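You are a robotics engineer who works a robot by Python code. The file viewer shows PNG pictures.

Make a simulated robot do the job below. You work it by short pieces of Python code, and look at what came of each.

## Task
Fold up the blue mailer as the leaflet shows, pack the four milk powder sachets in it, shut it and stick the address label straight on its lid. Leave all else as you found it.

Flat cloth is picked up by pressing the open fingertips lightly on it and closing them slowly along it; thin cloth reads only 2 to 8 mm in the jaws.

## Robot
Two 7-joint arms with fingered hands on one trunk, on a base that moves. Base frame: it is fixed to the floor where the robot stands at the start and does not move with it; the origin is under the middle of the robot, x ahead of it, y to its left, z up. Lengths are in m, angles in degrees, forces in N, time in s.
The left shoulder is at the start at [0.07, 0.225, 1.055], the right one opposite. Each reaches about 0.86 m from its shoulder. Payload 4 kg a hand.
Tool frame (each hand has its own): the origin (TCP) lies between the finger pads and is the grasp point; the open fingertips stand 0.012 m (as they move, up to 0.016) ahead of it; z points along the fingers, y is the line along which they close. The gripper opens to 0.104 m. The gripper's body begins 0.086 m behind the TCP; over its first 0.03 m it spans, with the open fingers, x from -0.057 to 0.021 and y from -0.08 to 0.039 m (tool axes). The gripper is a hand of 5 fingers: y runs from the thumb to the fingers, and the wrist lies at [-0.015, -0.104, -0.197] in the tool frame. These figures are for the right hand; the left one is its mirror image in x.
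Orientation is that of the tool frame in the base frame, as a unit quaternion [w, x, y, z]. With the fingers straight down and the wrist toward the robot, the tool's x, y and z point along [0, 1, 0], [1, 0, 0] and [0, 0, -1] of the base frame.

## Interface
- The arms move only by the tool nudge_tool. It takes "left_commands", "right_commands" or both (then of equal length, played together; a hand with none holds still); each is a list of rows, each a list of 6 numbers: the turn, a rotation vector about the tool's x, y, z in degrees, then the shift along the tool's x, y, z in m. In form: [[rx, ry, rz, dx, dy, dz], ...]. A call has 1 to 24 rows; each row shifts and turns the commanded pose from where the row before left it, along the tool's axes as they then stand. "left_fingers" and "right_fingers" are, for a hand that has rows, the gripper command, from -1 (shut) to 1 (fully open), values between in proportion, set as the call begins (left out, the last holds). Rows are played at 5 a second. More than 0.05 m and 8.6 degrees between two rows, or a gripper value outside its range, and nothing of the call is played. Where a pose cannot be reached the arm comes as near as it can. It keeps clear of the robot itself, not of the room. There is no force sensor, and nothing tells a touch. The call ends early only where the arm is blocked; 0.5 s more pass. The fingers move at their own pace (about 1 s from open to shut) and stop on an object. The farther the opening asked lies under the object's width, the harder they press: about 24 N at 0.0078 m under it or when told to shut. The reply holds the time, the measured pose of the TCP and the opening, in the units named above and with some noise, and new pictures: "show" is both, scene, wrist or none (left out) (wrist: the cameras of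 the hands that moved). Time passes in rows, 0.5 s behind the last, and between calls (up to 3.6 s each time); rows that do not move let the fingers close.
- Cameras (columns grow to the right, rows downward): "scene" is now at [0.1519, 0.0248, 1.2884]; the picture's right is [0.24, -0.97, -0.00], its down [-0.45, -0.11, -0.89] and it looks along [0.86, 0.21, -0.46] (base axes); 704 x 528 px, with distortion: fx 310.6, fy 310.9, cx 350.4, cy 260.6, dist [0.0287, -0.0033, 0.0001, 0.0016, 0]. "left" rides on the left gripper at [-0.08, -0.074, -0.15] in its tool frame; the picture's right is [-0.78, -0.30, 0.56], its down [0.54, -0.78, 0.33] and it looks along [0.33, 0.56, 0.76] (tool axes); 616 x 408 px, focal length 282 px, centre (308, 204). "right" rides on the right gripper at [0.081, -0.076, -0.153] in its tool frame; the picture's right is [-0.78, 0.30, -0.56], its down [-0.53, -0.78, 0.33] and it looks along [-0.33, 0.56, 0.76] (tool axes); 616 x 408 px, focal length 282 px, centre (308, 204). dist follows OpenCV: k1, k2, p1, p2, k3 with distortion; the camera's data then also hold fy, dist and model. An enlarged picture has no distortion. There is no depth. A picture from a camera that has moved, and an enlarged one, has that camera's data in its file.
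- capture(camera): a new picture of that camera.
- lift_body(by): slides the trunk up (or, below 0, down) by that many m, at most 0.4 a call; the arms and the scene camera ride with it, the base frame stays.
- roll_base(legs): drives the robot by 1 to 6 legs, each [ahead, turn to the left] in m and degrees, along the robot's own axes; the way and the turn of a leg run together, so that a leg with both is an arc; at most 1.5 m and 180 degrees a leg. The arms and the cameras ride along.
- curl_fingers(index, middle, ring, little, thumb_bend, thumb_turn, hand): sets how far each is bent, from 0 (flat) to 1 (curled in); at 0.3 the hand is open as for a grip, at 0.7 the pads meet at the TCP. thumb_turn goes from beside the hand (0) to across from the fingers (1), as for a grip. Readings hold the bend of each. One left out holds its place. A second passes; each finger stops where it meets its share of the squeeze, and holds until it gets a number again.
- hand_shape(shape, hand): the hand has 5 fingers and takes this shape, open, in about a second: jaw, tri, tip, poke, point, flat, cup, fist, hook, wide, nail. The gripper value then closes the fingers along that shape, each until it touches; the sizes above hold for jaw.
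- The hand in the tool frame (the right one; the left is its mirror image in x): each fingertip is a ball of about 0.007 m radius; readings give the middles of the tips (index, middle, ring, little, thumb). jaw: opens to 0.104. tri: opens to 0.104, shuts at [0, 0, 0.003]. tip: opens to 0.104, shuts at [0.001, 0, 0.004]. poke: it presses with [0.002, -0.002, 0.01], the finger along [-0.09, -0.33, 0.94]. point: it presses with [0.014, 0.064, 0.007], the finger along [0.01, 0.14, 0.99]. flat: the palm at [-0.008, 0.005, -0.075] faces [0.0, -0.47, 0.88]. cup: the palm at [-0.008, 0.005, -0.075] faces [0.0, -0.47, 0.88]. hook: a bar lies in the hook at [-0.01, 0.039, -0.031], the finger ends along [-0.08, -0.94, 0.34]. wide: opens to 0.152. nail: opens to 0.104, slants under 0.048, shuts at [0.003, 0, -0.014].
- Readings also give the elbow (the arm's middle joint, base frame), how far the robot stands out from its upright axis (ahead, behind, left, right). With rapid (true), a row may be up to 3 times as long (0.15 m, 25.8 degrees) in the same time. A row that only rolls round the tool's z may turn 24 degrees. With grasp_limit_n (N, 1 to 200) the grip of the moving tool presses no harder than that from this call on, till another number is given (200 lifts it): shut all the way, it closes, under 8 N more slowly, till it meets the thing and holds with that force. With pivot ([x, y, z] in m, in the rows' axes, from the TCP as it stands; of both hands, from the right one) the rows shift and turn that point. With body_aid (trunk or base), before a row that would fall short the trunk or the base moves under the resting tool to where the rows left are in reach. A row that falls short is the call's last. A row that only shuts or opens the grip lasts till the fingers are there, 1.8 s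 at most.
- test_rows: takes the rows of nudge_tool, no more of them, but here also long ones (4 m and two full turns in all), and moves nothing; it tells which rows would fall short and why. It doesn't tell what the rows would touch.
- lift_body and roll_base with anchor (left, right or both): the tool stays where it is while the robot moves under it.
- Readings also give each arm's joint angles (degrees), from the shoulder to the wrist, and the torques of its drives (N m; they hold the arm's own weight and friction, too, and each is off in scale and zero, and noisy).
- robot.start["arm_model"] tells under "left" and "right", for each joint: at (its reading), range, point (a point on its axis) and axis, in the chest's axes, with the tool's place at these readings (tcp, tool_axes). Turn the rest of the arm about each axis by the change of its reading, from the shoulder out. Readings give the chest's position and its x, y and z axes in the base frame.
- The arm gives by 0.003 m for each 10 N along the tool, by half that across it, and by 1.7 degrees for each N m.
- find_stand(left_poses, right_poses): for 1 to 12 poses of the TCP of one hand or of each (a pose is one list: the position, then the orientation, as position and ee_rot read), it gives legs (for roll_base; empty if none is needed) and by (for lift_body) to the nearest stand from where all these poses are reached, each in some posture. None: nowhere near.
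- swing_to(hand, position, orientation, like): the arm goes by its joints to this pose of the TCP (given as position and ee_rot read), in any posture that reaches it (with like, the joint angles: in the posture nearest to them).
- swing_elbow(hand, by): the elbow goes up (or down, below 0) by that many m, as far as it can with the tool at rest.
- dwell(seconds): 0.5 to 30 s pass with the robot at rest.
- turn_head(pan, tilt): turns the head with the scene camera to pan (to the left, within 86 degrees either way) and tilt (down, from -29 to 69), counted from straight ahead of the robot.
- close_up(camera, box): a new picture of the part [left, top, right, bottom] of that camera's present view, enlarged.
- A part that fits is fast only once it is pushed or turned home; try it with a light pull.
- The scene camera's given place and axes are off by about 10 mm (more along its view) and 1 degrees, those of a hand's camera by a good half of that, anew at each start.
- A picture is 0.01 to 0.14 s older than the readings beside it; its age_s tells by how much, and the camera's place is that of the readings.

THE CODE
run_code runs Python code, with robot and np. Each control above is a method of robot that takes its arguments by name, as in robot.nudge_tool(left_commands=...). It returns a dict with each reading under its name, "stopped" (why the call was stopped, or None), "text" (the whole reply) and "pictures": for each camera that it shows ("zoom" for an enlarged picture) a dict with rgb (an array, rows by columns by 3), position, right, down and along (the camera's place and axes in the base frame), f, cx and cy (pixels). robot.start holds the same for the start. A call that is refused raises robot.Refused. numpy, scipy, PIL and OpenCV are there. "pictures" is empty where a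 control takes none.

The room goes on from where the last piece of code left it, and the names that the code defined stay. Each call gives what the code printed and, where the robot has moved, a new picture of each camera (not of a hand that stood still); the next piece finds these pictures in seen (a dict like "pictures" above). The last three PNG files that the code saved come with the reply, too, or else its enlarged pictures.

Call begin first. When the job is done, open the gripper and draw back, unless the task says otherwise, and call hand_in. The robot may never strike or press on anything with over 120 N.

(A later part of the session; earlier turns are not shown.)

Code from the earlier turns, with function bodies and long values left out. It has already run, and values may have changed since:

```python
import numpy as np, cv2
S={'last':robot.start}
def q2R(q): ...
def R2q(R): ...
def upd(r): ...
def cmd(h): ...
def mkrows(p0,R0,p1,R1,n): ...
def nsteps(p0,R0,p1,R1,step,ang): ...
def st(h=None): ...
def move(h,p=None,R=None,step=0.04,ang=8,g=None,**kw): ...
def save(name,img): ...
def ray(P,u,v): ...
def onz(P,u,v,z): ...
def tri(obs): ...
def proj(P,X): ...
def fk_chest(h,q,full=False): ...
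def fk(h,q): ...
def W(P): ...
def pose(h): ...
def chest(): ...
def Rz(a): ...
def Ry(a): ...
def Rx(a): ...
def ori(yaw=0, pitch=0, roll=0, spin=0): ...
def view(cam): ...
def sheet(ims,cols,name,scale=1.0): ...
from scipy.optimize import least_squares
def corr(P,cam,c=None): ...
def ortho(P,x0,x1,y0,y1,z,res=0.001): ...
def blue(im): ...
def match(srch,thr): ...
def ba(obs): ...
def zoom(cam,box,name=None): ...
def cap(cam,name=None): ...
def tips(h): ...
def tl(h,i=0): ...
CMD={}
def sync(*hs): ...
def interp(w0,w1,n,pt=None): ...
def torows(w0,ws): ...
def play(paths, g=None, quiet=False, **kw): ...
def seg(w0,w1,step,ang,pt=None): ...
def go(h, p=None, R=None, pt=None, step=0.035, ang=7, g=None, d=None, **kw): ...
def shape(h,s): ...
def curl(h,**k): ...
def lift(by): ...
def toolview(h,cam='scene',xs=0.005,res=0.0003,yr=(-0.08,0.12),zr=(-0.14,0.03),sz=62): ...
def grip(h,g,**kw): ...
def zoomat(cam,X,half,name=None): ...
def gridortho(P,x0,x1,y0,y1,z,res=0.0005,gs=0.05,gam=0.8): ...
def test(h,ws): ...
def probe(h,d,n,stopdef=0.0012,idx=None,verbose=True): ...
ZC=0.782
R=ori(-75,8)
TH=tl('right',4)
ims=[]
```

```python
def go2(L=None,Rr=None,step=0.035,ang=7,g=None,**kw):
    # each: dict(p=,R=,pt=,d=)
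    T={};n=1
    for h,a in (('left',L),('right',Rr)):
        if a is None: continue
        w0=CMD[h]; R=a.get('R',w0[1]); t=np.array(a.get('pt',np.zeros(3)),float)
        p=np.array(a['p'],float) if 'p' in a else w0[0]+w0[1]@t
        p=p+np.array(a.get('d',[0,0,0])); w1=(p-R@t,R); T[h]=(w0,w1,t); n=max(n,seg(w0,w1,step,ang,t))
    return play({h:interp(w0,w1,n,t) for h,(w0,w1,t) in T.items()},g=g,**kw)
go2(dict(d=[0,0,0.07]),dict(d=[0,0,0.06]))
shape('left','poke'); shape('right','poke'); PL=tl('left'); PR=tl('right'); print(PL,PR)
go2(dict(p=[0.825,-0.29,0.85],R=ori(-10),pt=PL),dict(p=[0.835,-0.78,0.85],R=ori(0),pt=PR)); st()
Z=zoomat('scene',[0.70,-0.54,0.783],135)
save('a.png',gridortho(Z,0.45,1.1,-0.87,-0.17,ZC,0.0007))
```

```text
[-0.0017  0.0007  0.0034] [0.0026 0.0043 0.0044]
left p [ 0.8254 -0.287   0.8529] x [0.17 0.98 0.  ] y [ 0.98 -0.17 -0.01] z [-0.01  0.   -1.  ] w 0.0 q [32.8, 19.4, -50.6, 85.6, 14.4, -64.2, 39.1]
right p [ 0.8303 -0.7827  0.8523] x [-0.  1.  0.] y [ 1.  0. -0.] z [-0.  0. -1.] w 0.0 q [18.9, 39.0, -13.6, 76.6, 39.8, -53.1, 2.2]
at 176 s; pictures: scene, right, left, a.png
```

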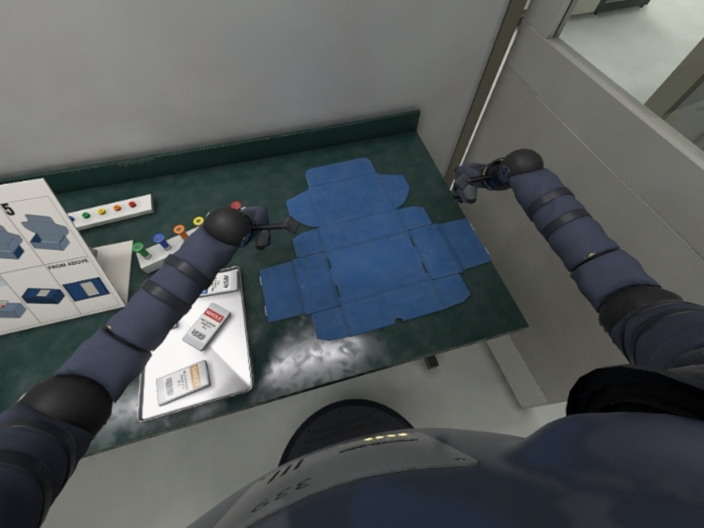

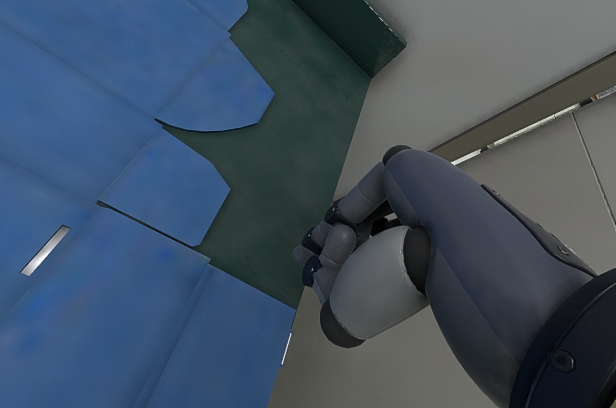

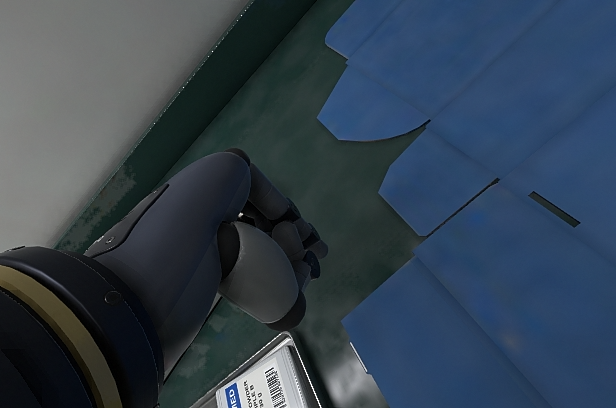

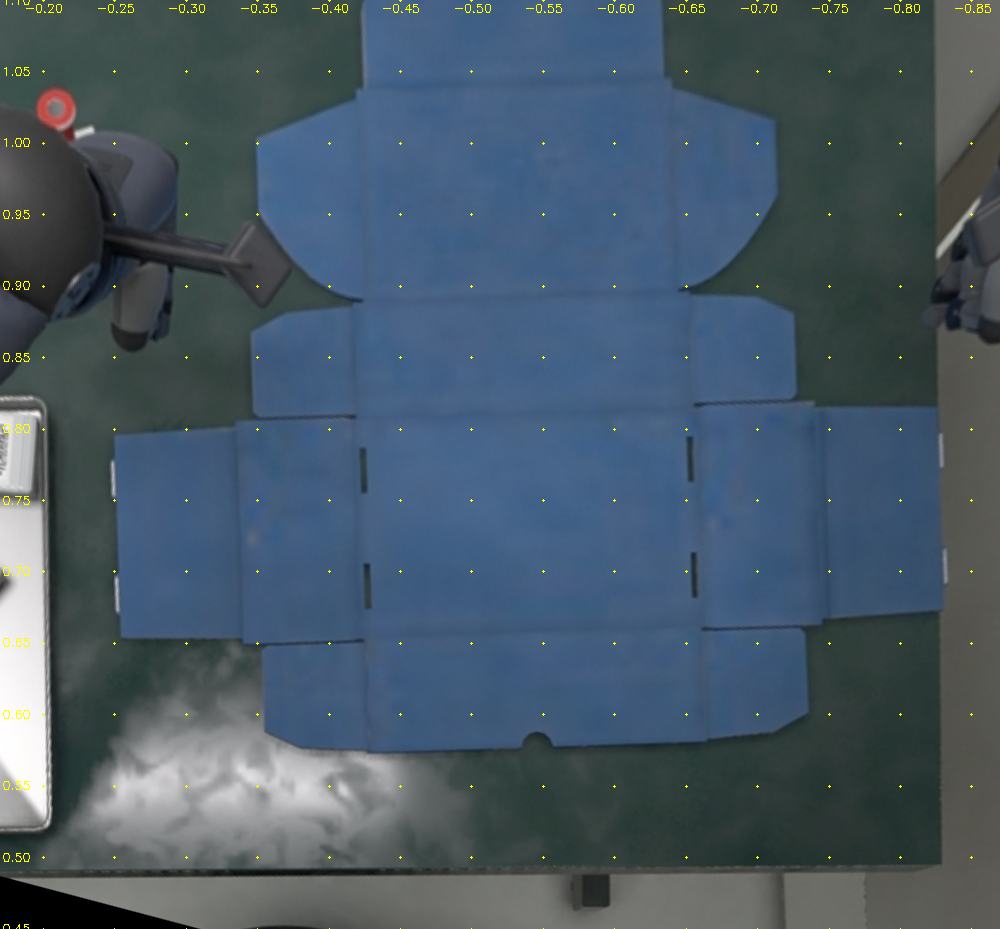

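```python
go2(dict(p=[0.815,-0.29,0.795],pt=PL),dict(p=[0.833,-0.78,0.795],pt=PR),step=0.02)
for i in range(4):
    go2(dict(d=[0,0,-0.002]),dict(d=[0,0,-0.002]),quiet=True); print(tips('left')[0],tips('right')[0],S['last']['left_joint torques'][:4],S['last']['right_joint torques'][:4])
go2(dict(p=[0.77,-0.29,0.7875],pt=PL),dict(p=[0.77,-0.78,0.7875],pt=PR),step=0.008,quiet=True);print(tips('left')[0],tips('right')[0])
Z=zoomat('scene',[0.70,-0.54,0.783],135)
save('a.png',gridortho(Z,0.45,1.1,-0.87,-0.17,ZC,0.001))
```

```text
[ 0.8153 -0.2893  0.7927] [ 0.8264 -0.7803  0.7924] [7.88, -1.4, 4.42, 4.0] [12.8, 10.29, 3.74, 6.33]
[ 0.8166 -0.2895  0.7905] [ 0.8267 -0.7799  0.7909] [7.91, -1.45, 4.4, 4.0] [12.82, 10.16, 3.76, 6.2]
[ 0.8164 -0.2901  0.7886] [ 0.8272 -0.78    0.7882] [7.95, -1.19, 4.34, 4.24] [12.92, 10.24, 3.66, 5.97]
[ 0.816  -0.2902  0.7875] [ 0.8268 -0.7802  0.7873] [7.05, -0.84, 3.75, 3.59] [12.97, 9.96, 3.57, 6.01]
[ 0.7706 -0.2903  0.7873] [ 0.7647 -0.7812  0.7904]
at 182 s; pictures: scene, right, left, a.png
```

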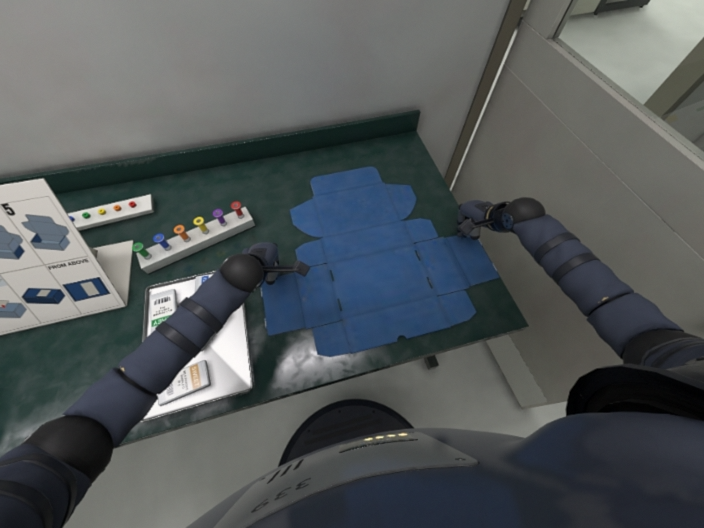

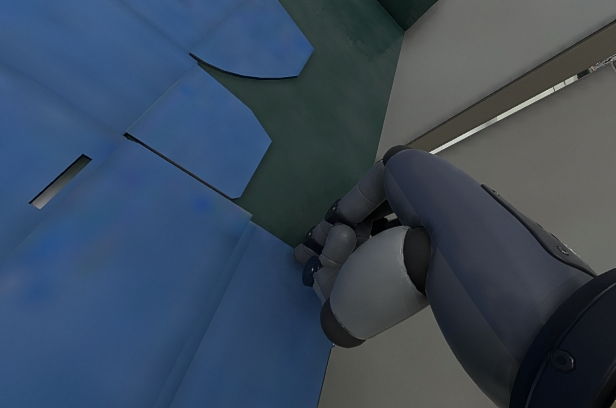

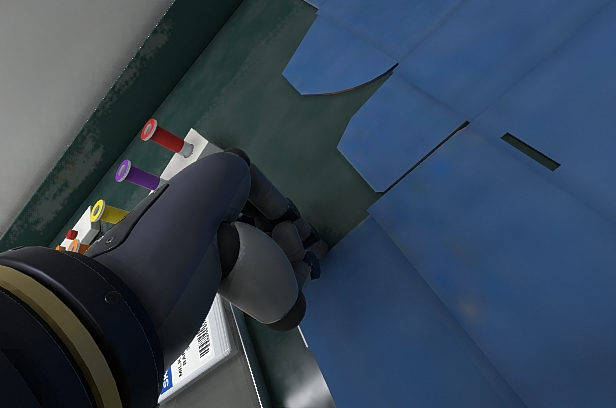

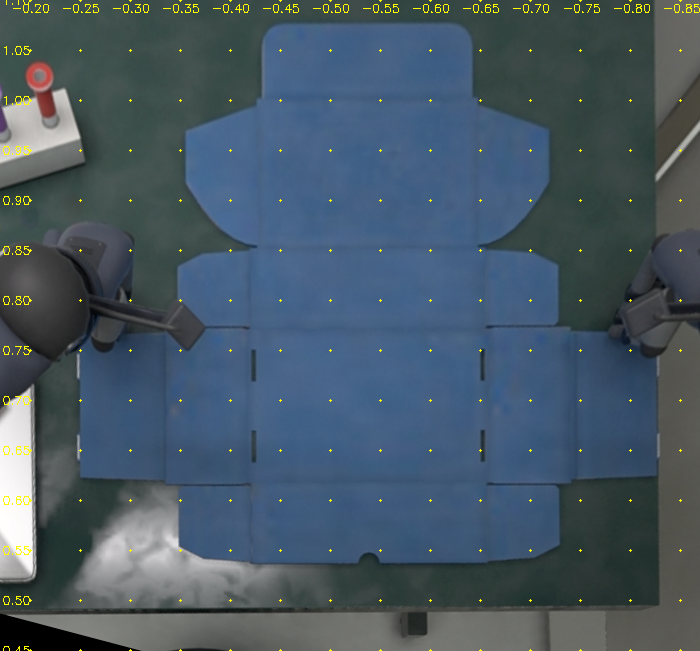

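```python
go('right',d=[0.0,0,0.01],quiet=True); PR=tl('right'); print(PR)
go('right',[0.785,-0.78,0.795],pt=PR); go('right',[0.785,-0.78,0.785],pt=PR,step=0.005,quiet=True); print(tips('right')[0])
go('right',[0.772,-0.78,0.785],pt=PR,step=0.005,quiet=True); print(tips('right')[0])
go2(dict(p=[0.72,-0.29,0.786],pt=PL),dict(p=[0.72,-0.78,0.7855],pt=PR),step=0.008,quiet=True);print(tips('left')[0],tips('right')[0])
go2(dict(p=[0.675,-0.29,0.786],pt=PL),dict(p=[0.675,-0.78,0.7855],pt=PR),step=0.008,quiet=True);print(tips('left')[0],tips('right')[0])
go2(dict(d=[0.005,0,0.0]),dict(d=[0.005,0,0.0]),quiet=True)
go2(dict(d=[0.0,0,0.07]),dict(d=[0.0,0,0.07]),quiet=True)
Z=zoomat('scene',[0.62,-0.54,0.783],145)
save('a.png',gridortho(Z,0.40,1.05,-0.87,-0.17,ZC,0.0007))
```

```text
[0.0023 0.0014 0.0029]
[ 0.785  -0.7791  0.7871]
[ 0.7744 -0.7805  0.7889]
[ 0.7192 -0.2912  0.7875] [ 0.7208 -0.7808  0.7878]
[ 0.6732 -0.29    0.7896] [ 0.6758 -0.7803  0.7884]
at 190 s; pictures: scene, right, left, a.png
```

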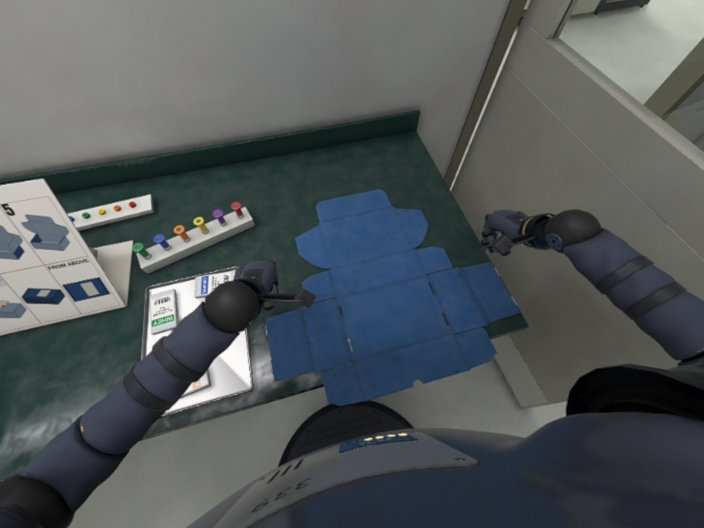

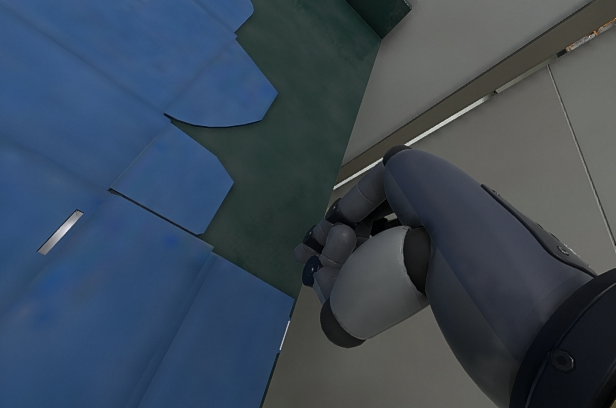

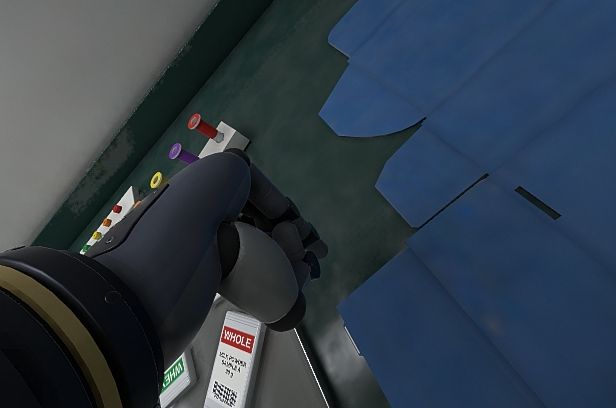

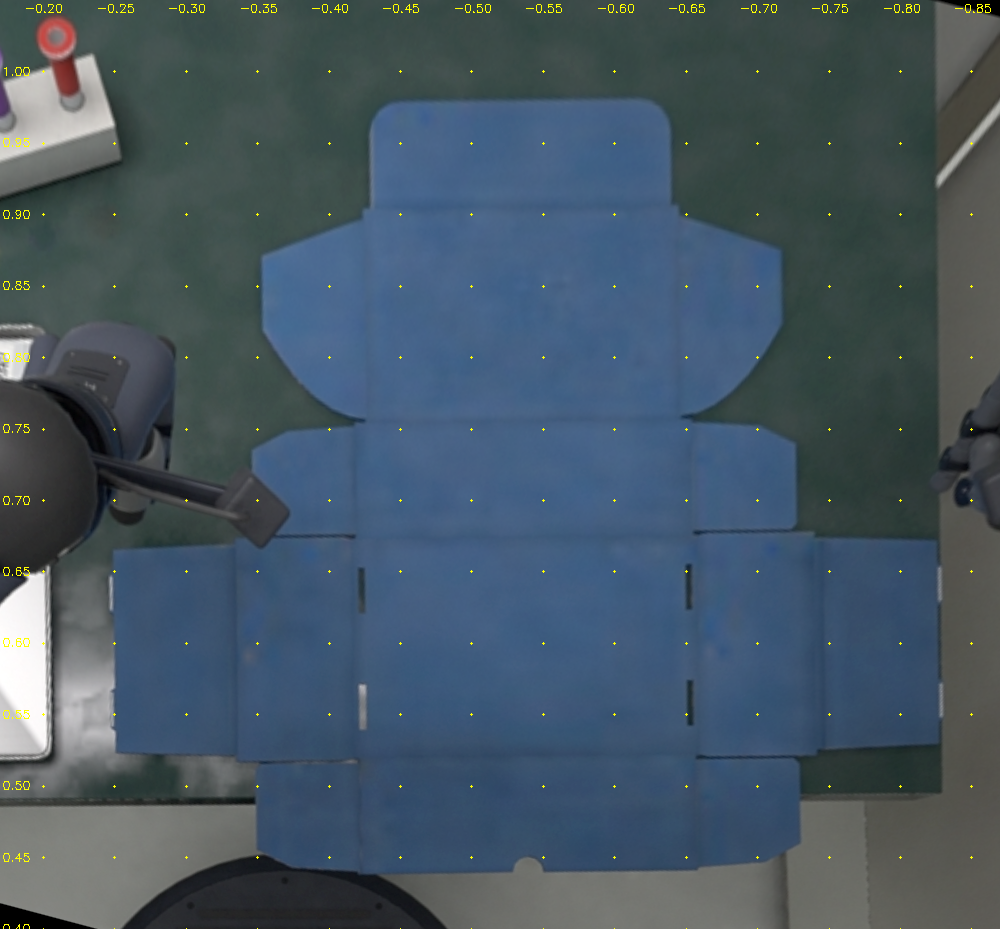

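```python
go2(dict(d=[0.05,0,0.05]),dict(d=[0.05,0,0.05]))
r=upd(robot.roll_base(legs=[[-0.11,0]])); sync(); print(chest()[0],r['robot x, y, heading'])
shape('left','jaw'); shape('right','point'); robot.dwell(seconds=0.5); upd(robot.dwell(seconds=0.5)); PR=tl('right'); print(PR)
go('left',[0.607,-0.495,0.86],ori(-80)); go('left',[0.607,-0.495,0.7905],ori(-80),step=0.015,quiet=True); print(tips('left'))
R=ori(12,35)
print(test('right',[(np.array([0.41,-0.61,0.86])-R@PR,R),(np.array([0.41,-0.61,0.755])-R@PR,R),(np.array([0.47,-0.61,0.755])-R@PR,R)]))
st()
```

```text
[ 0.1347 -0.3644  1.3047] [0.2077, -0.3295, 11.9]
[0.0131 0.0585 0.0029]
[[ 0.6106 -0.5546  0.7897]
 [ 0.6277 -0.5525  0.7913]
 [ 0.6442 -0.5505  0.7938]
 [ 0.6591 -0.5449  0.8132]
 [ 0.5945 -0.4381  0.7901]]
every row is in reach
right fingertips at the last pose, as now bent (base frame): [[0.587, -0.497, 0.761], [0.515, -0.556, 0.768], [0.516, -0.572, 0.771], [0.519, -0.583, 0.775], [0.548, -0.51, 0.765]]
left p [ 0.6064 -0.4963  0.7932] x [0.98 0.18 0.  ] y [ 0.18 -0.98  0.01] z [ 0.01 -0.01 -1.  ] w 0.1008 q [39.5, 2.4, -68.5, 63.6, 57.5, -47.3, -33.4]
right p [ 0.6181 -0.7814  0.9087] x [-0.  1.  0.] y [1. 0. 0.] z [ 0.  0. -1.] w 0.0 q [-4.4, 51.6, -1.4, 104.6, 42.8, -57.6, 14.4]
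at 200 s; pictures: scene, right, left
```

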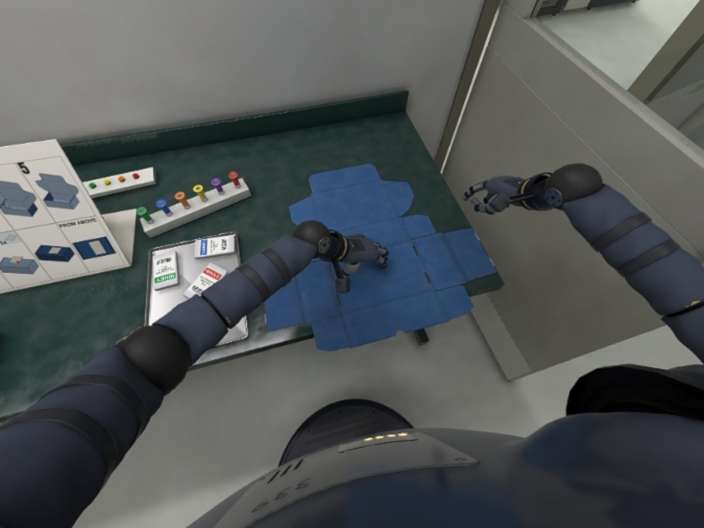

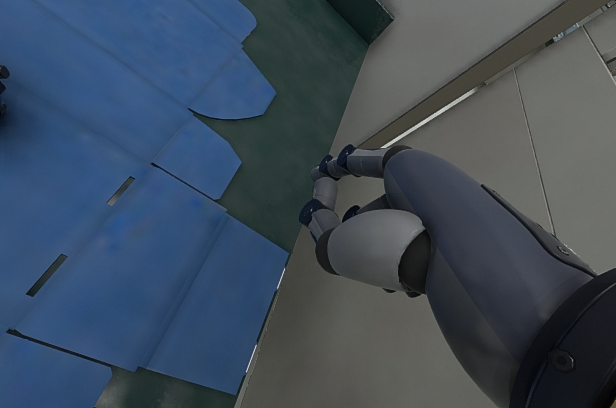

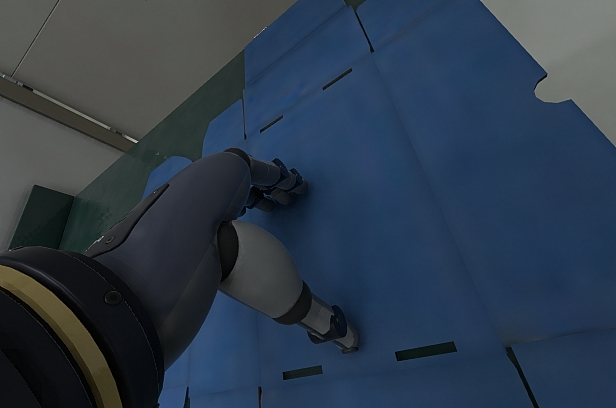

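```python
go('right',[0.41,-0.61,0.88],R,pt=PR); go('right',[0.41,-0.61,0.752],R,pt=PR); go('right',[0.468,-0.61,0.752],R,pt=PR,step=0.015); st('right')
def arcpt(hinge,out,a,rho,off):
    # panel lies along 'out' at a=0 and rises with a; point at rho along it, off on its outer side
    out=np.array(out,float); up=np.array([0,0,1.]); a=np.radians(a)
    u=out*np.cos(a)+up*np.sin(a); n=out*np.sin(a)-up*np.cos(a)
    return np.array(hinge,float)+rho*u+off*n
def path(h,items,pt,step=0.012,ang=5,**kw):
    ws=[];w0=CMD[h]; pt=np.array(pt)
    for p,R in items:
        w1=(np.array(p,float)-R@pt,R); ws+=interp(w0,w1,seg(w0,w1,step,ang,pt),pt); w0=w1
    return play({h:ws},**kw)
HF=[0.521,-0.61,ZC]
path('right',[([0.468,-0.61,0.775],R)]+[(arcpt(HF,[-1,0,0],a,0.056,0.008),ori(12,35-a*0.1)) for a in range(10,61,10)],PR,step=0.008)
print(tips('right')[0],S['last']['right_joint torques'])
```

```text
right p [ 0.4213 -0.6338  0.7222] x [-0.21  0.98 -0.  ] y [0.8  0.17 0.58] z [ 0.56  0.12 -0.82] w 0.096 q [-39.1, 23.9, -9.2, 86.7, 12.9, 27.6, 3.2]
[ 0.4865 -0.6093  0.8296] [-0.7, 5.71, 2.32, 9.0, 0.45, 2.24, 0.46]
at 209 s; pictures: scene, right, left
```

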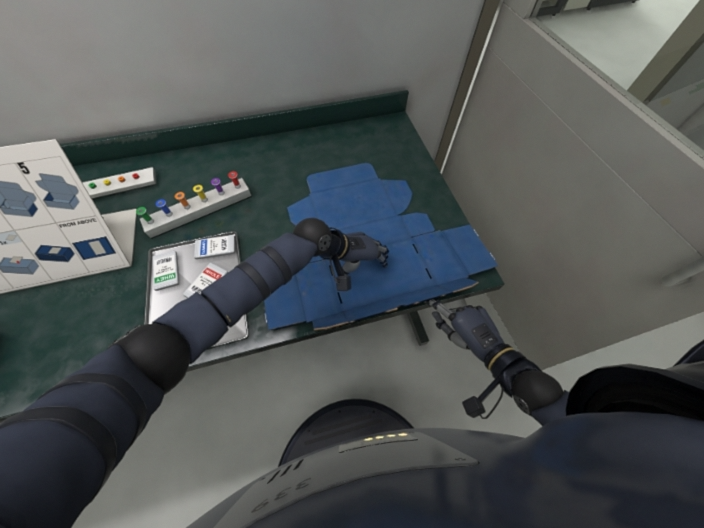

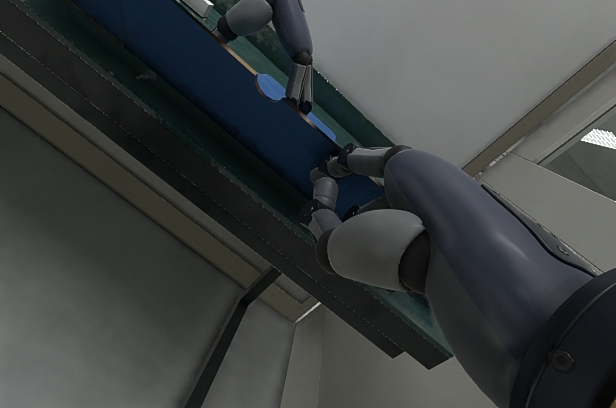

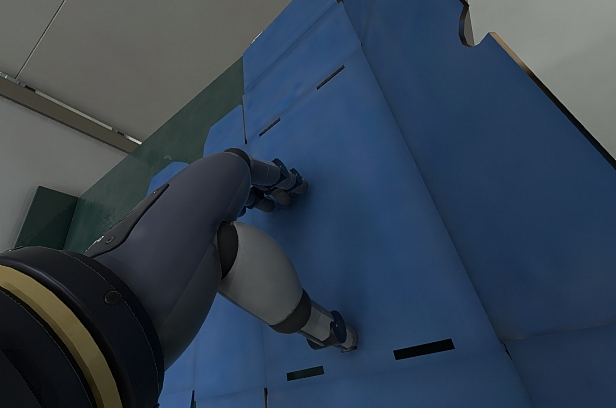

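```python
def T_(R=np.eye(3),t=(0,0,0)):
    M=np.eye(4);M[:3,:3]=R;M[:3,3]=t;return M
B=dict(x=0.597,y=-0.5375,rot=0.6,z=ZC,tx=0,ty=0,F=0,K=0,eFL=0,eFR=0,eKL=0,eKR=0,sL=0,sR=0,rL=0,rR=0,iL=0,iR=0,lid=0,wL=0,wR=0,tuck=0)
def child(M,t,yaw,a): return M@T_(Rz(yaw),t)@T_(Ry(-a))
def frames(B):
    M=T_(Rz(B['rot'])@Ry(B['ty'])@Rx(B['tx']),(B['x'],B['y'],B['z'])); f={'base':M}
    f['F']=child(M,(-0.077,0,0),180,B['F']); f['K']=child(M,(0.077,0,0),0,B['K'])
    f['eFL']=child(f['F'],(0,-0.118,0),-90,B['eFL']); f['eFR']=child(f['F'],(0,0.118,0),90,B['eFR'])
    f['eKL']=child(f['K'],(0,0.118,0),90,B['eKL']); f['eKR']=child(f['K'],(0,-0.118,0),-90,B['eKR'])
    for s,sg in(('L',1),('R',-1)):
        f['s'+s]=child(M,(0,sg*0.121,0),sg*90,B['s'+s]); f['r'+s]=child(f['s'+s],(0.0815,0,0),0,B['r'+s]); f['i'+s]=child(f['r'+s],(0.006,0,0),0,B['i'+s])
    f['lid']=child(f['K'],(0.081,0,0),0,B['lid']); f['tuck']=child(f['lid'],(0.148,0,0),0,B['tuck'])
    f['wL']=child(f['lid'],(0,0.109,0),90,B['wL']); f['wR']=child(f['lid'],(0,-0.109,0),-90,B['wR'])
    return f
def rect(l,w): return [(0,-w),(l,-w),(l,w),(0,w)]
ear=[(0,0.002),(0.072,0.002),(0.072,0.062),(0.047,0.075),(0,0.079)]
wing=[(0,0.001),(0.015,0.003),(0.035,0.016),(0.055,0.038),(0.072,0.064),(0.072,0.116),(0,0.142)]
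neg=lambda P:[(a,-b) for a,b in P]
POLY=dict(base=[(-.077,-.121),(.077,-.121),(.077,.121),(-.077,.121)],F=[(0,-.118),(.081,-.118),(.081,-.011),(.071,0),(.081,.011),(.081,.118),(0,.118)],K=rect(.081,.118),
 eFL=ear,eFR=neg(ear),eKL=neg(ear),eKR=ear,sL=rect(.0815,.078),sR=rect(.0815,.078),rL=rect(.006,.075),rR=rect(.006,.075),
 iL=[(0,-.074),(.079,-.071),(.079,.071),(0,.074)],iR=[(0,-.074),(.079,-.071),(.079,.071),(0,.074)],lid=rect(.148,.11),
 tuck=[(0,-.105),(.058,-.105),(.07,-.099),(.075,-.087),(.075,.087),(.07,.099),(.058,.105),(0,.105)],wL=neg(wing),wR=wing)
def mp(k,a,b,c=0,BB=None): return (frames(BB or B)[k]@[a,b,c,1])[:3]
def overlay(P,BB=None,gam=0.75,only=None):
    im=(255*(P['rgb']/255.)**gam).astype(np.uint8); f=frames(BB or B)
    polys=[(k,v) for k,v in POLY.items() if only is None or k in only]+[('base',[(sx*.025,sy*.112),(sx*.056,sy*.112),(sx*.056,sy*.116),(sx*.025,sy*.116)]) for sx in(1,-1) for sy in(1,-1)]
    for k,pl in polys:
        X=np.array([(f[k]@[a,b,0,1])[:3] for a,b in pl])
        for i in range(len(X)):
            s=np.linspace(X[i],X[(i+1)%len(X)],8); s=s[(s-P['position'])@P['along']>0.02]
            if len(s)>1: cv2.polylines(im,[(np.clip(proj(P,s),-3000,3000)*8).astype(np.int32)],False,(255,220,0),1,cv2.LINE_AA,3)
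    return im
def fit(obs,free,apply=True):
    # obs: (P,panel,a,b,u,v)
    def res(x):
        BB=dict(B); BB.update(zip(free,x)); f=frames(BB)
        return np.concatenate([(proj(P,(f[k]@[a,b,0,1])[:3])[0]-[u,v])/P['f']*np.linalg.norm((f[k]@[a,b,0,1])[:3]-P['position'])*1000 for P,k,a,b,u,v in obs])
    s=least_squares(res,[B[k] for k in free],x_scale=[0.001 if k in 'xyz' else 1 for k in free])
    print({k:round(float(v),4) for k,v in zip(free,s.x)},'res mm',s.fun.round(1))
    if apply: B.update(zip(free,s.x))
path('right',[(arcpt(HF,[-1,0,0],a,0.056,0.008),ori(12,35-a*0.1)) for a in range(70,101,10)],PR,step=0.008)
B['F']=100; Pa=cap('left'); Za1=zoomat('scene',[0.58,-0.54,0.8],90)
go('right',d=[-0.06,0,0.0],step=0.015); robot.dwell(seconds=1)
Pb=cap('left'); Zb1=zoomat('scene',[0.58,-0.54,0.8],90)
sheet([overlay(Pa),overlay(Za1),Pb['rgb'],Zb1['rgb']],2,'a.png')
```

```text
at 216 s; pictures: scene, right, left, a.png
```

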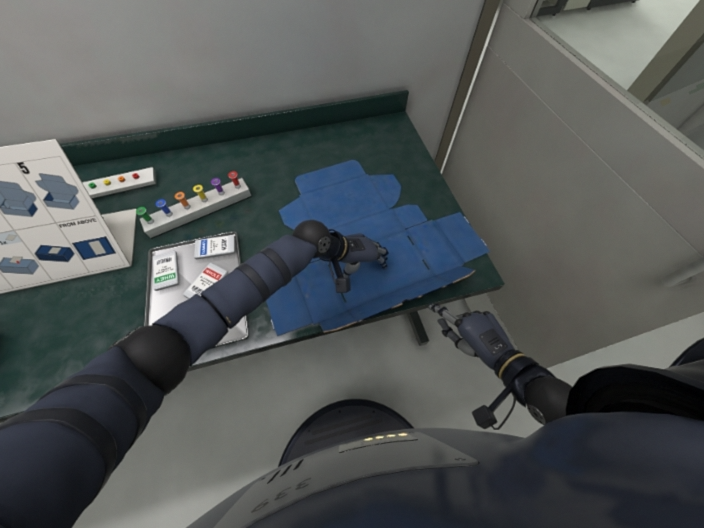

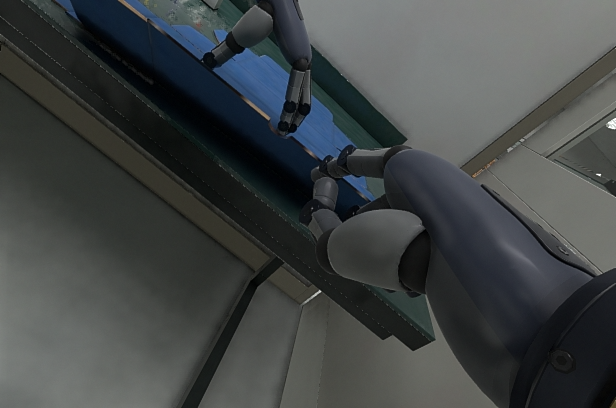

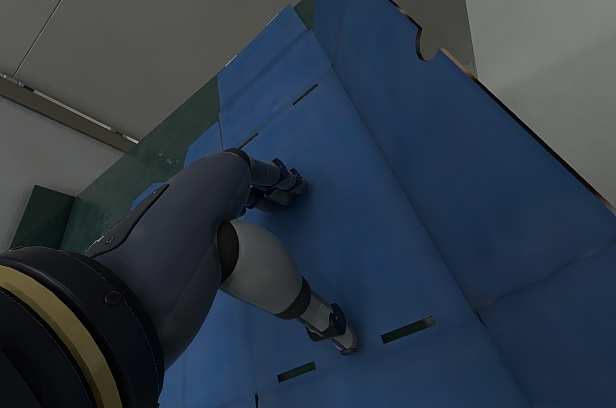

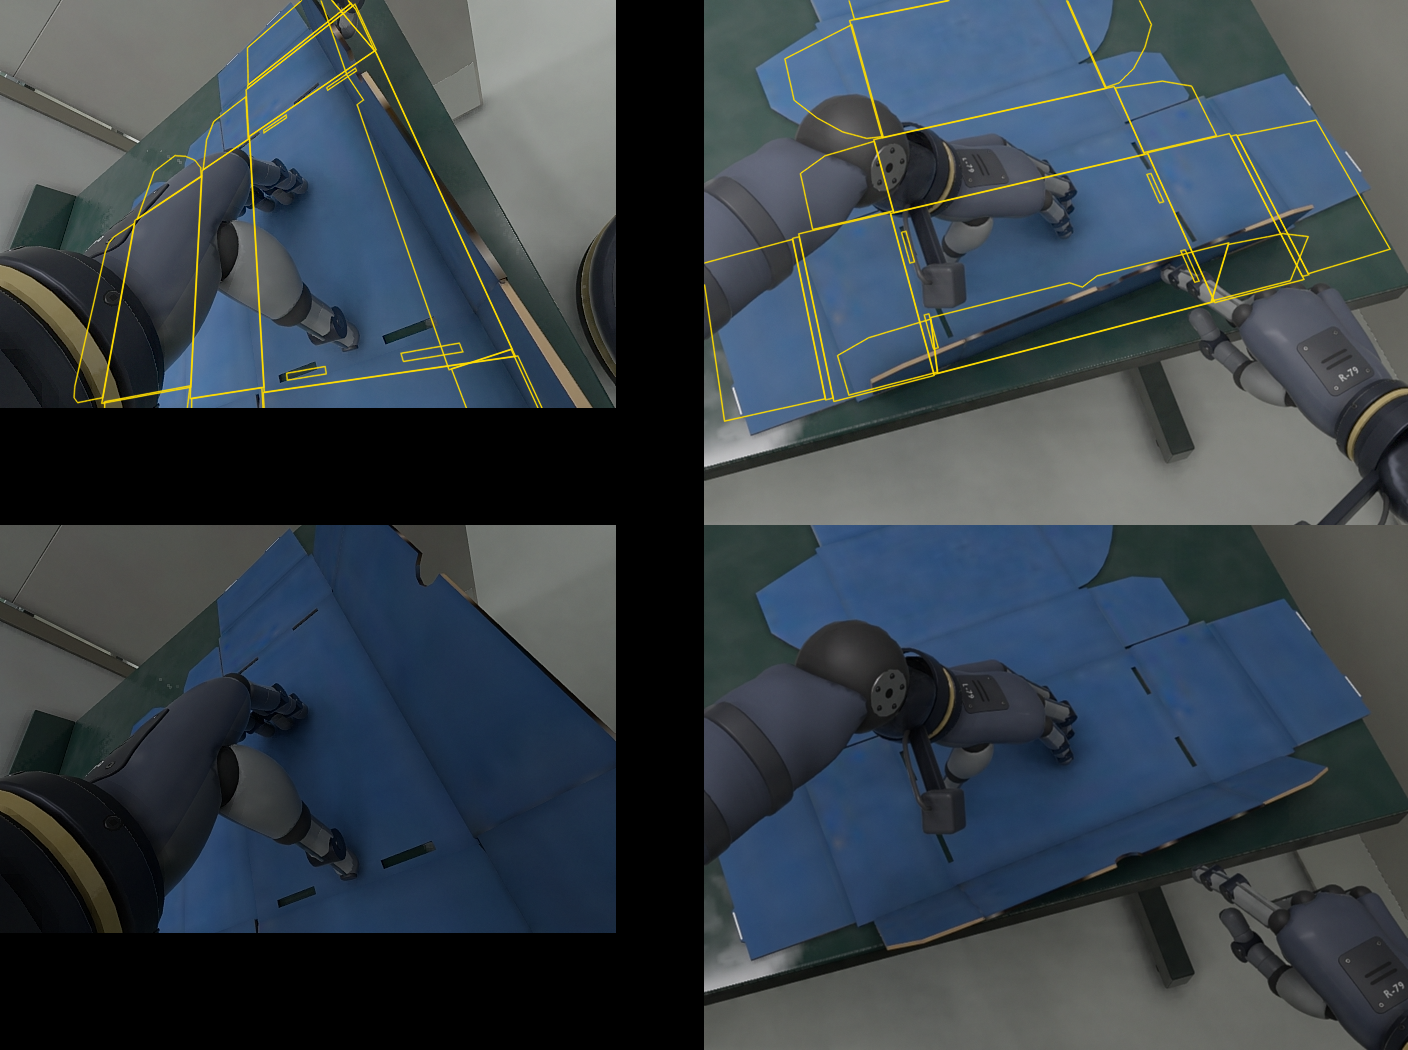

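```python
o=[(Zb1,'base',0.0405,-0.114,1141-704,680-525),(Zb1,'base',-0.0405,-0.114,1185-704,751-525),(Zb1,'iR',0.079,-0.071,1368-704,714-525),(Zb1,'iL',0.079,0.071,752-704,959-525),(Pb,'base',-0.0405,0.114,408,854-525),(Pb,'base',0.0405,0.114,296,897-525)]
fit(o,['x','y','rot'])
fit([(Pa,'F',0.081,-0.011,365,72),(Za1,'eFR',0.072,-0.062,1312-704,207),(Za1,'eFL',0.072,0.062,872-704,383)],['F'])
fit([(Pb,'F',0.081,-0.011,441,574-525),(Zb1,'eFR',0.072,-0.062,1327-704,769-525),(Zb1,'eFL',0.072,0.062,888-704,948-525)],['F'])
sheet([overlay(Pb),overlay(Zb1)],2,'a.png'); print(tips('left'),S['last']['left_fingertips'],S['last']['left_joint torques'])
```

```text
{'x': 0.6187, 'y': -0.543, 'rot': 8.2107} res mm [-1.3  0.2 -0.9  0.2  1.3 -0.8 -1.6  0.   0.1 -0.8  0.3 -1.1]
{'F': 78.2834} res mm [ 0.4 -1.9  0.1 -0.5 -1.2 -1.2]
{'F': 48.9911} res mm [ 1.5 -3.9 -0.8 -1.  -1.8 -0.7]
[[ 0.6113 -0.5546  0.79  ]
 [ 0.6286 -0.5524  0.7898]
 [ 0.6449 -0.5506  0.7941]
 [ 0.6598 -0.545   0.8135]
 [ 0.5965 -0.4373  0.7917]] [[-0.0062, 0.0581, 0.0042], [0.0112, 0.059, 0.0045], [0.0276, 0.0601, 0.0003], [0.0433, 0.0575, -0.0191], [-0.0001, -0.06, 0.001]] [7.03, -3.38, 2.9, 2.6, 0.06, -0.16, 0.15]
at 216 s; pictures: a.png
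```

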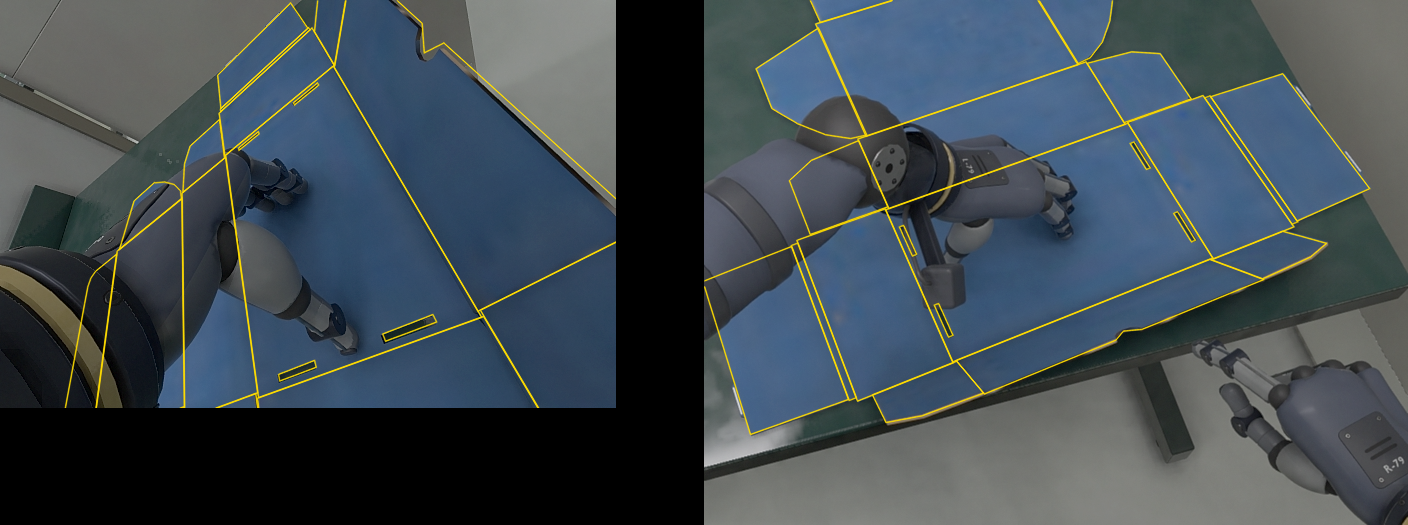

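```python
def bw(x,y,z=0): return mp('base',x,y,z)
def bo(yaw=0,pitch=0,roll=0,spin=0): return ori(yaw+B['rot'],pitch,roll,spin)
def bd(x,y,z=0): return Rz(B['rot'])@np.array([x,y,z],float)
go('left',d=[0,0,0.03]); shape('left','wide'); upd(robot.dwell(seconds=0.5)); print(S['last']['left_fingertips'])
go('left',bw(0.012,0.015,0.03),bo(-88)); print(tips('left'))
zl=np.array(S['last']['left_fingertips'])[[0,1,4],2].max()
go('left',bw(0.012,0.015,0.0065+zl-0.007),step=0.01,quiet=True); print(tips('left'),CMD['left'][0]-pose('left')[0],S['last']['left_joint torques'])
def foldF(a0,a1,y=-0.02,rho=0.058,da=8):
    items=[(arcpt(bw(-0.077,y),bd(-1,0),a,rho,0.009),bo(8,33-a*0.1)) for a in list(np.arange(a0,a1,da))+[a1]]
    go('right',items[0][0],items[0][1],pt=PR,step=0.02); return path('right',items[1:],PR,step=0.008)
foldF(40,120)
B['F']=120; Pa=cap('left'); Za1=zoomat('scene',[0.58,-0.54,0.8],90)
path('right',[(arcpt(bw(-0.077,-0.02),bd(-1,0),a,0.058,0.009),bo(8,23)) for a in (105,90,75,65)],PR,step=0.015); robot.dwell(seconds=1)
Pb=cap('left'); Zb1=zoomat('scene',[0.58,-0.54,0.8],90)
sheet([overlay(Pa),overlay(Za1),overlay(Pb,dict(B,F=90)),overlay(Zb1,dict(B,F=90))],2,'a.png')
```

```text
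[[-0.0053, 0.0833, -0.014], [0.011, 0.0837, -0.013], [0.0274, 0.0836, -0.0175], [0.0454, 0.0725, -0.0333], [-0.0003, -0.0831, -0.0157]]
[[ 0.6359 -0.6087  0.8256]
 [ 0.6521 -0.6062  0.8246]
 [ 0.6682 -0.6032  0.8291]
 [ 0.6847 -0.5915  0.8453]
 [ 0.6115 -0.444   0.8273]]
[[ 0.6391 -0.61    0.7897]
 [ 0.6552 -0.6075  0.7907]
 [ 0.6713 -0.6045  0.7933]
 [ 0.6873 -0.5941  0.8115]
 [ 0.6154 -0.4441  0.7899]] [-0.0013  0.0009 -0.0063] [7.0, -4.46, 2.41, 1.89, -0.04, 0.09, 0.15]
at 229 s; pictures: scene, right, left, a.png
```

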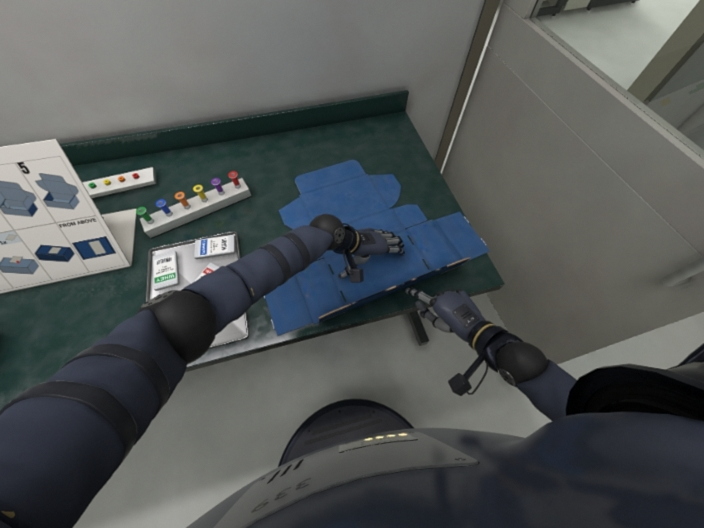

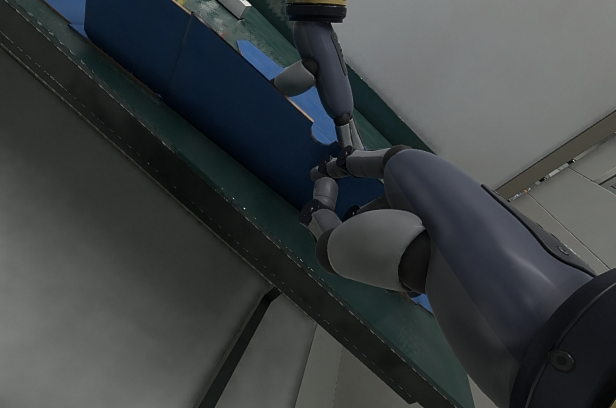

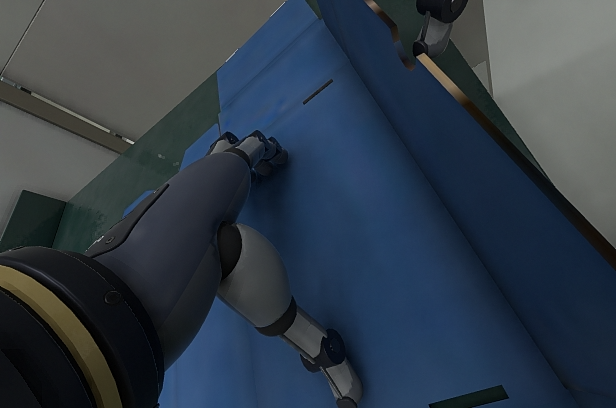

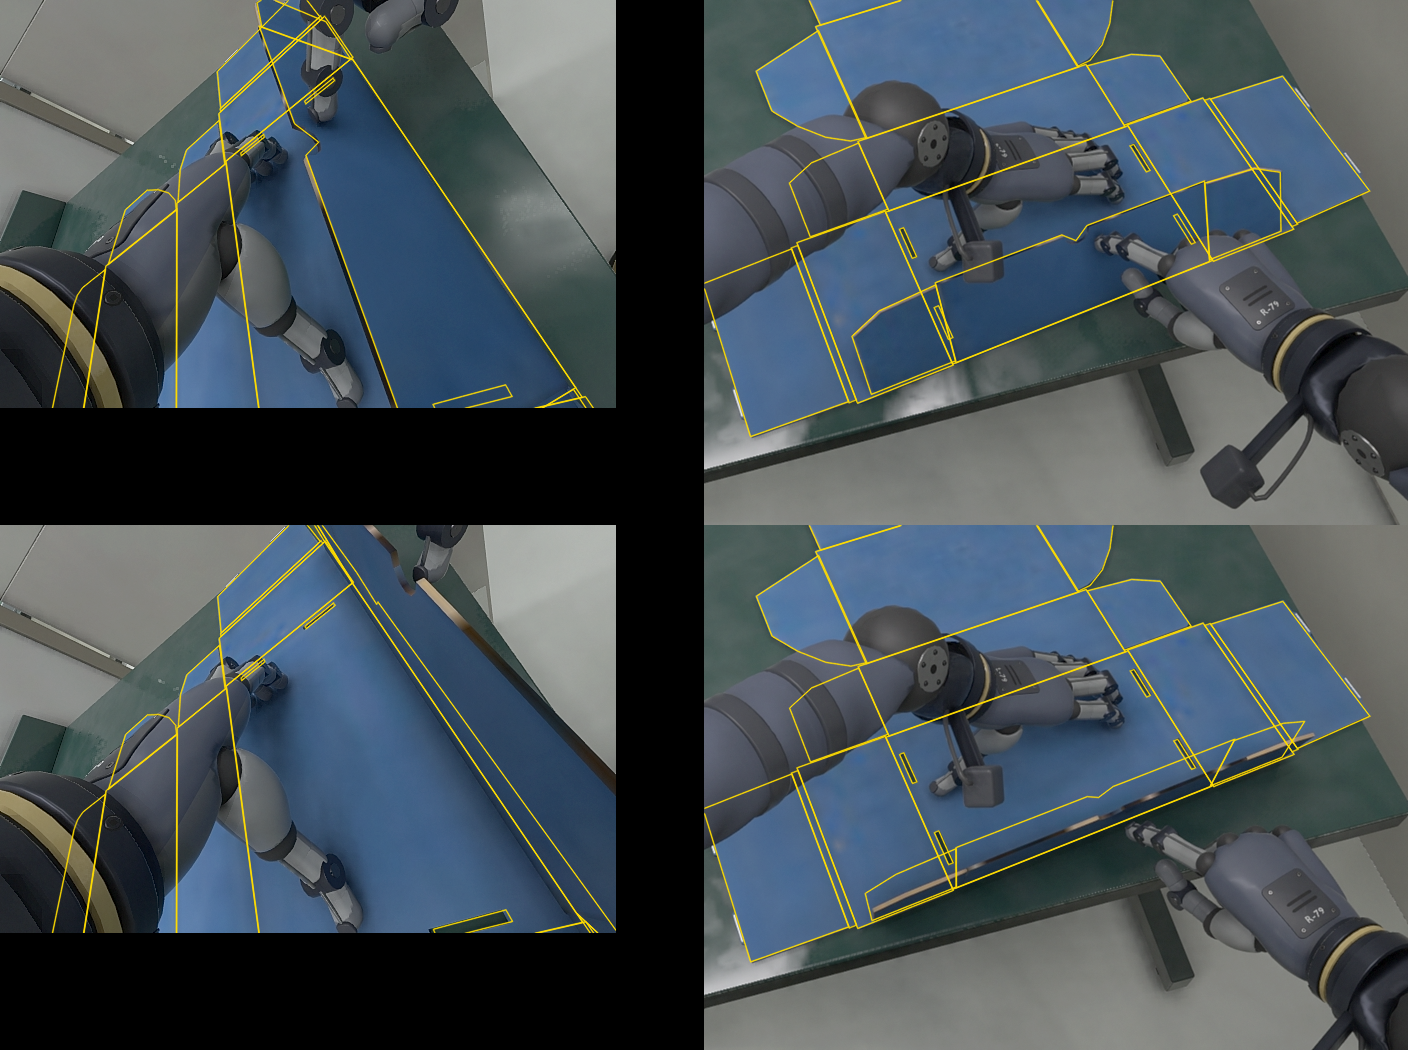

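```python
fit([(Pb,'F',0.081,-0.011,420,579-525),(Zb1,'eFR',0.072,-0.062,1313-704,735-525),(Zb1,'eFL',0.072,0.062,873-704,910-525)],['F'])
Pc0=cap('left'); upd(robot.dwell(seconds=15)); Pc1=cap('left')
sheet([overlay(Pc0),overlay(Pc1)],2,'a.png')
```

```text
{'F': 78.3573} res mm [ 0.4 -2.4 -0.5 -0.9 -1.6 -1. ]
at 244 s; pictures: scene, a.png
```

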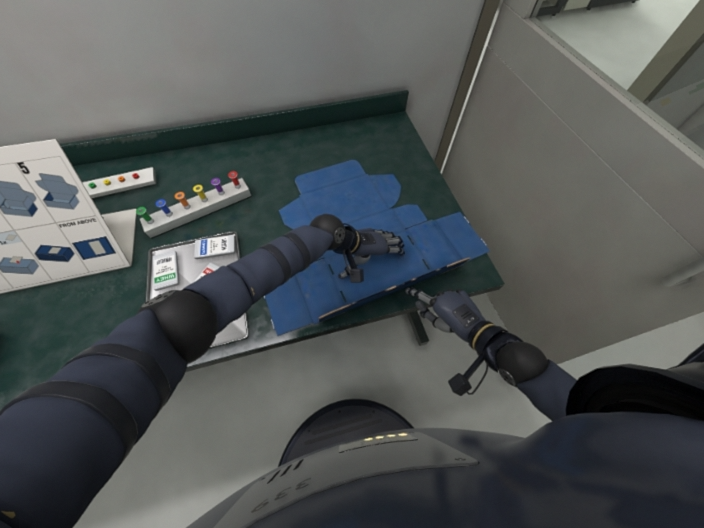

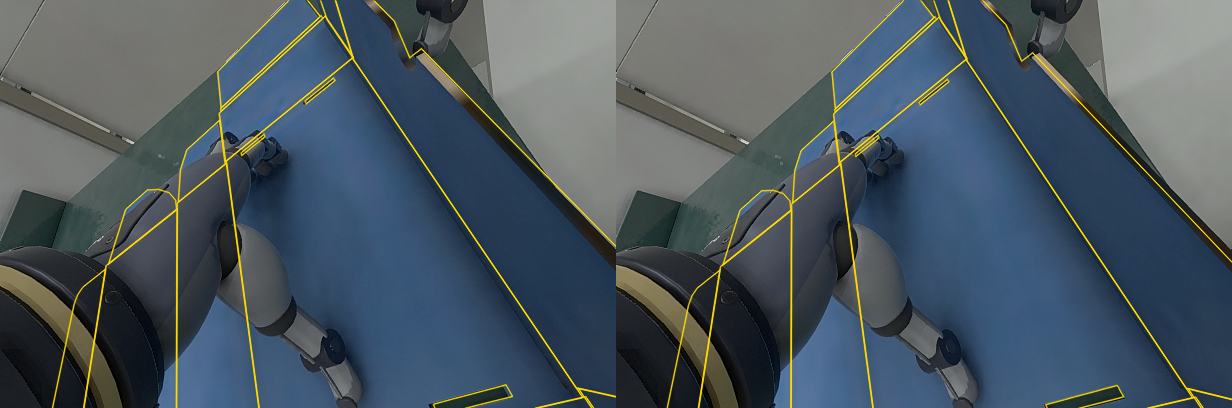

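```python
foldF(70,140); robot.dwell(seconds=2)
B['F']=140; Pa=cap('left'); Za1=zoomat('scene',[0.58,-0.54,0.8],90)
path('right',[(arcpt(bw(-0.077,-0.02),bd(-1,0),a,0.058,0.009),bo(8,23)) for a in (125,110,95,80,70)],PR,step=0.015); upd(robot.dwell(seconds=1))
Pb=cap('left'); Zb1=zoomat('scene',[0.58,-0.54,0.8],90)
sheet([overlay(Pa),overlay(Za1),overlay(Pb,dict(B,F=90)),overlay(Zb1,dict(B,F=90))],2,'a.png')
```

```text
off right [-0.0007 -0.001   0.0043]
at 254 s; pictures: scene, right, a.png
```

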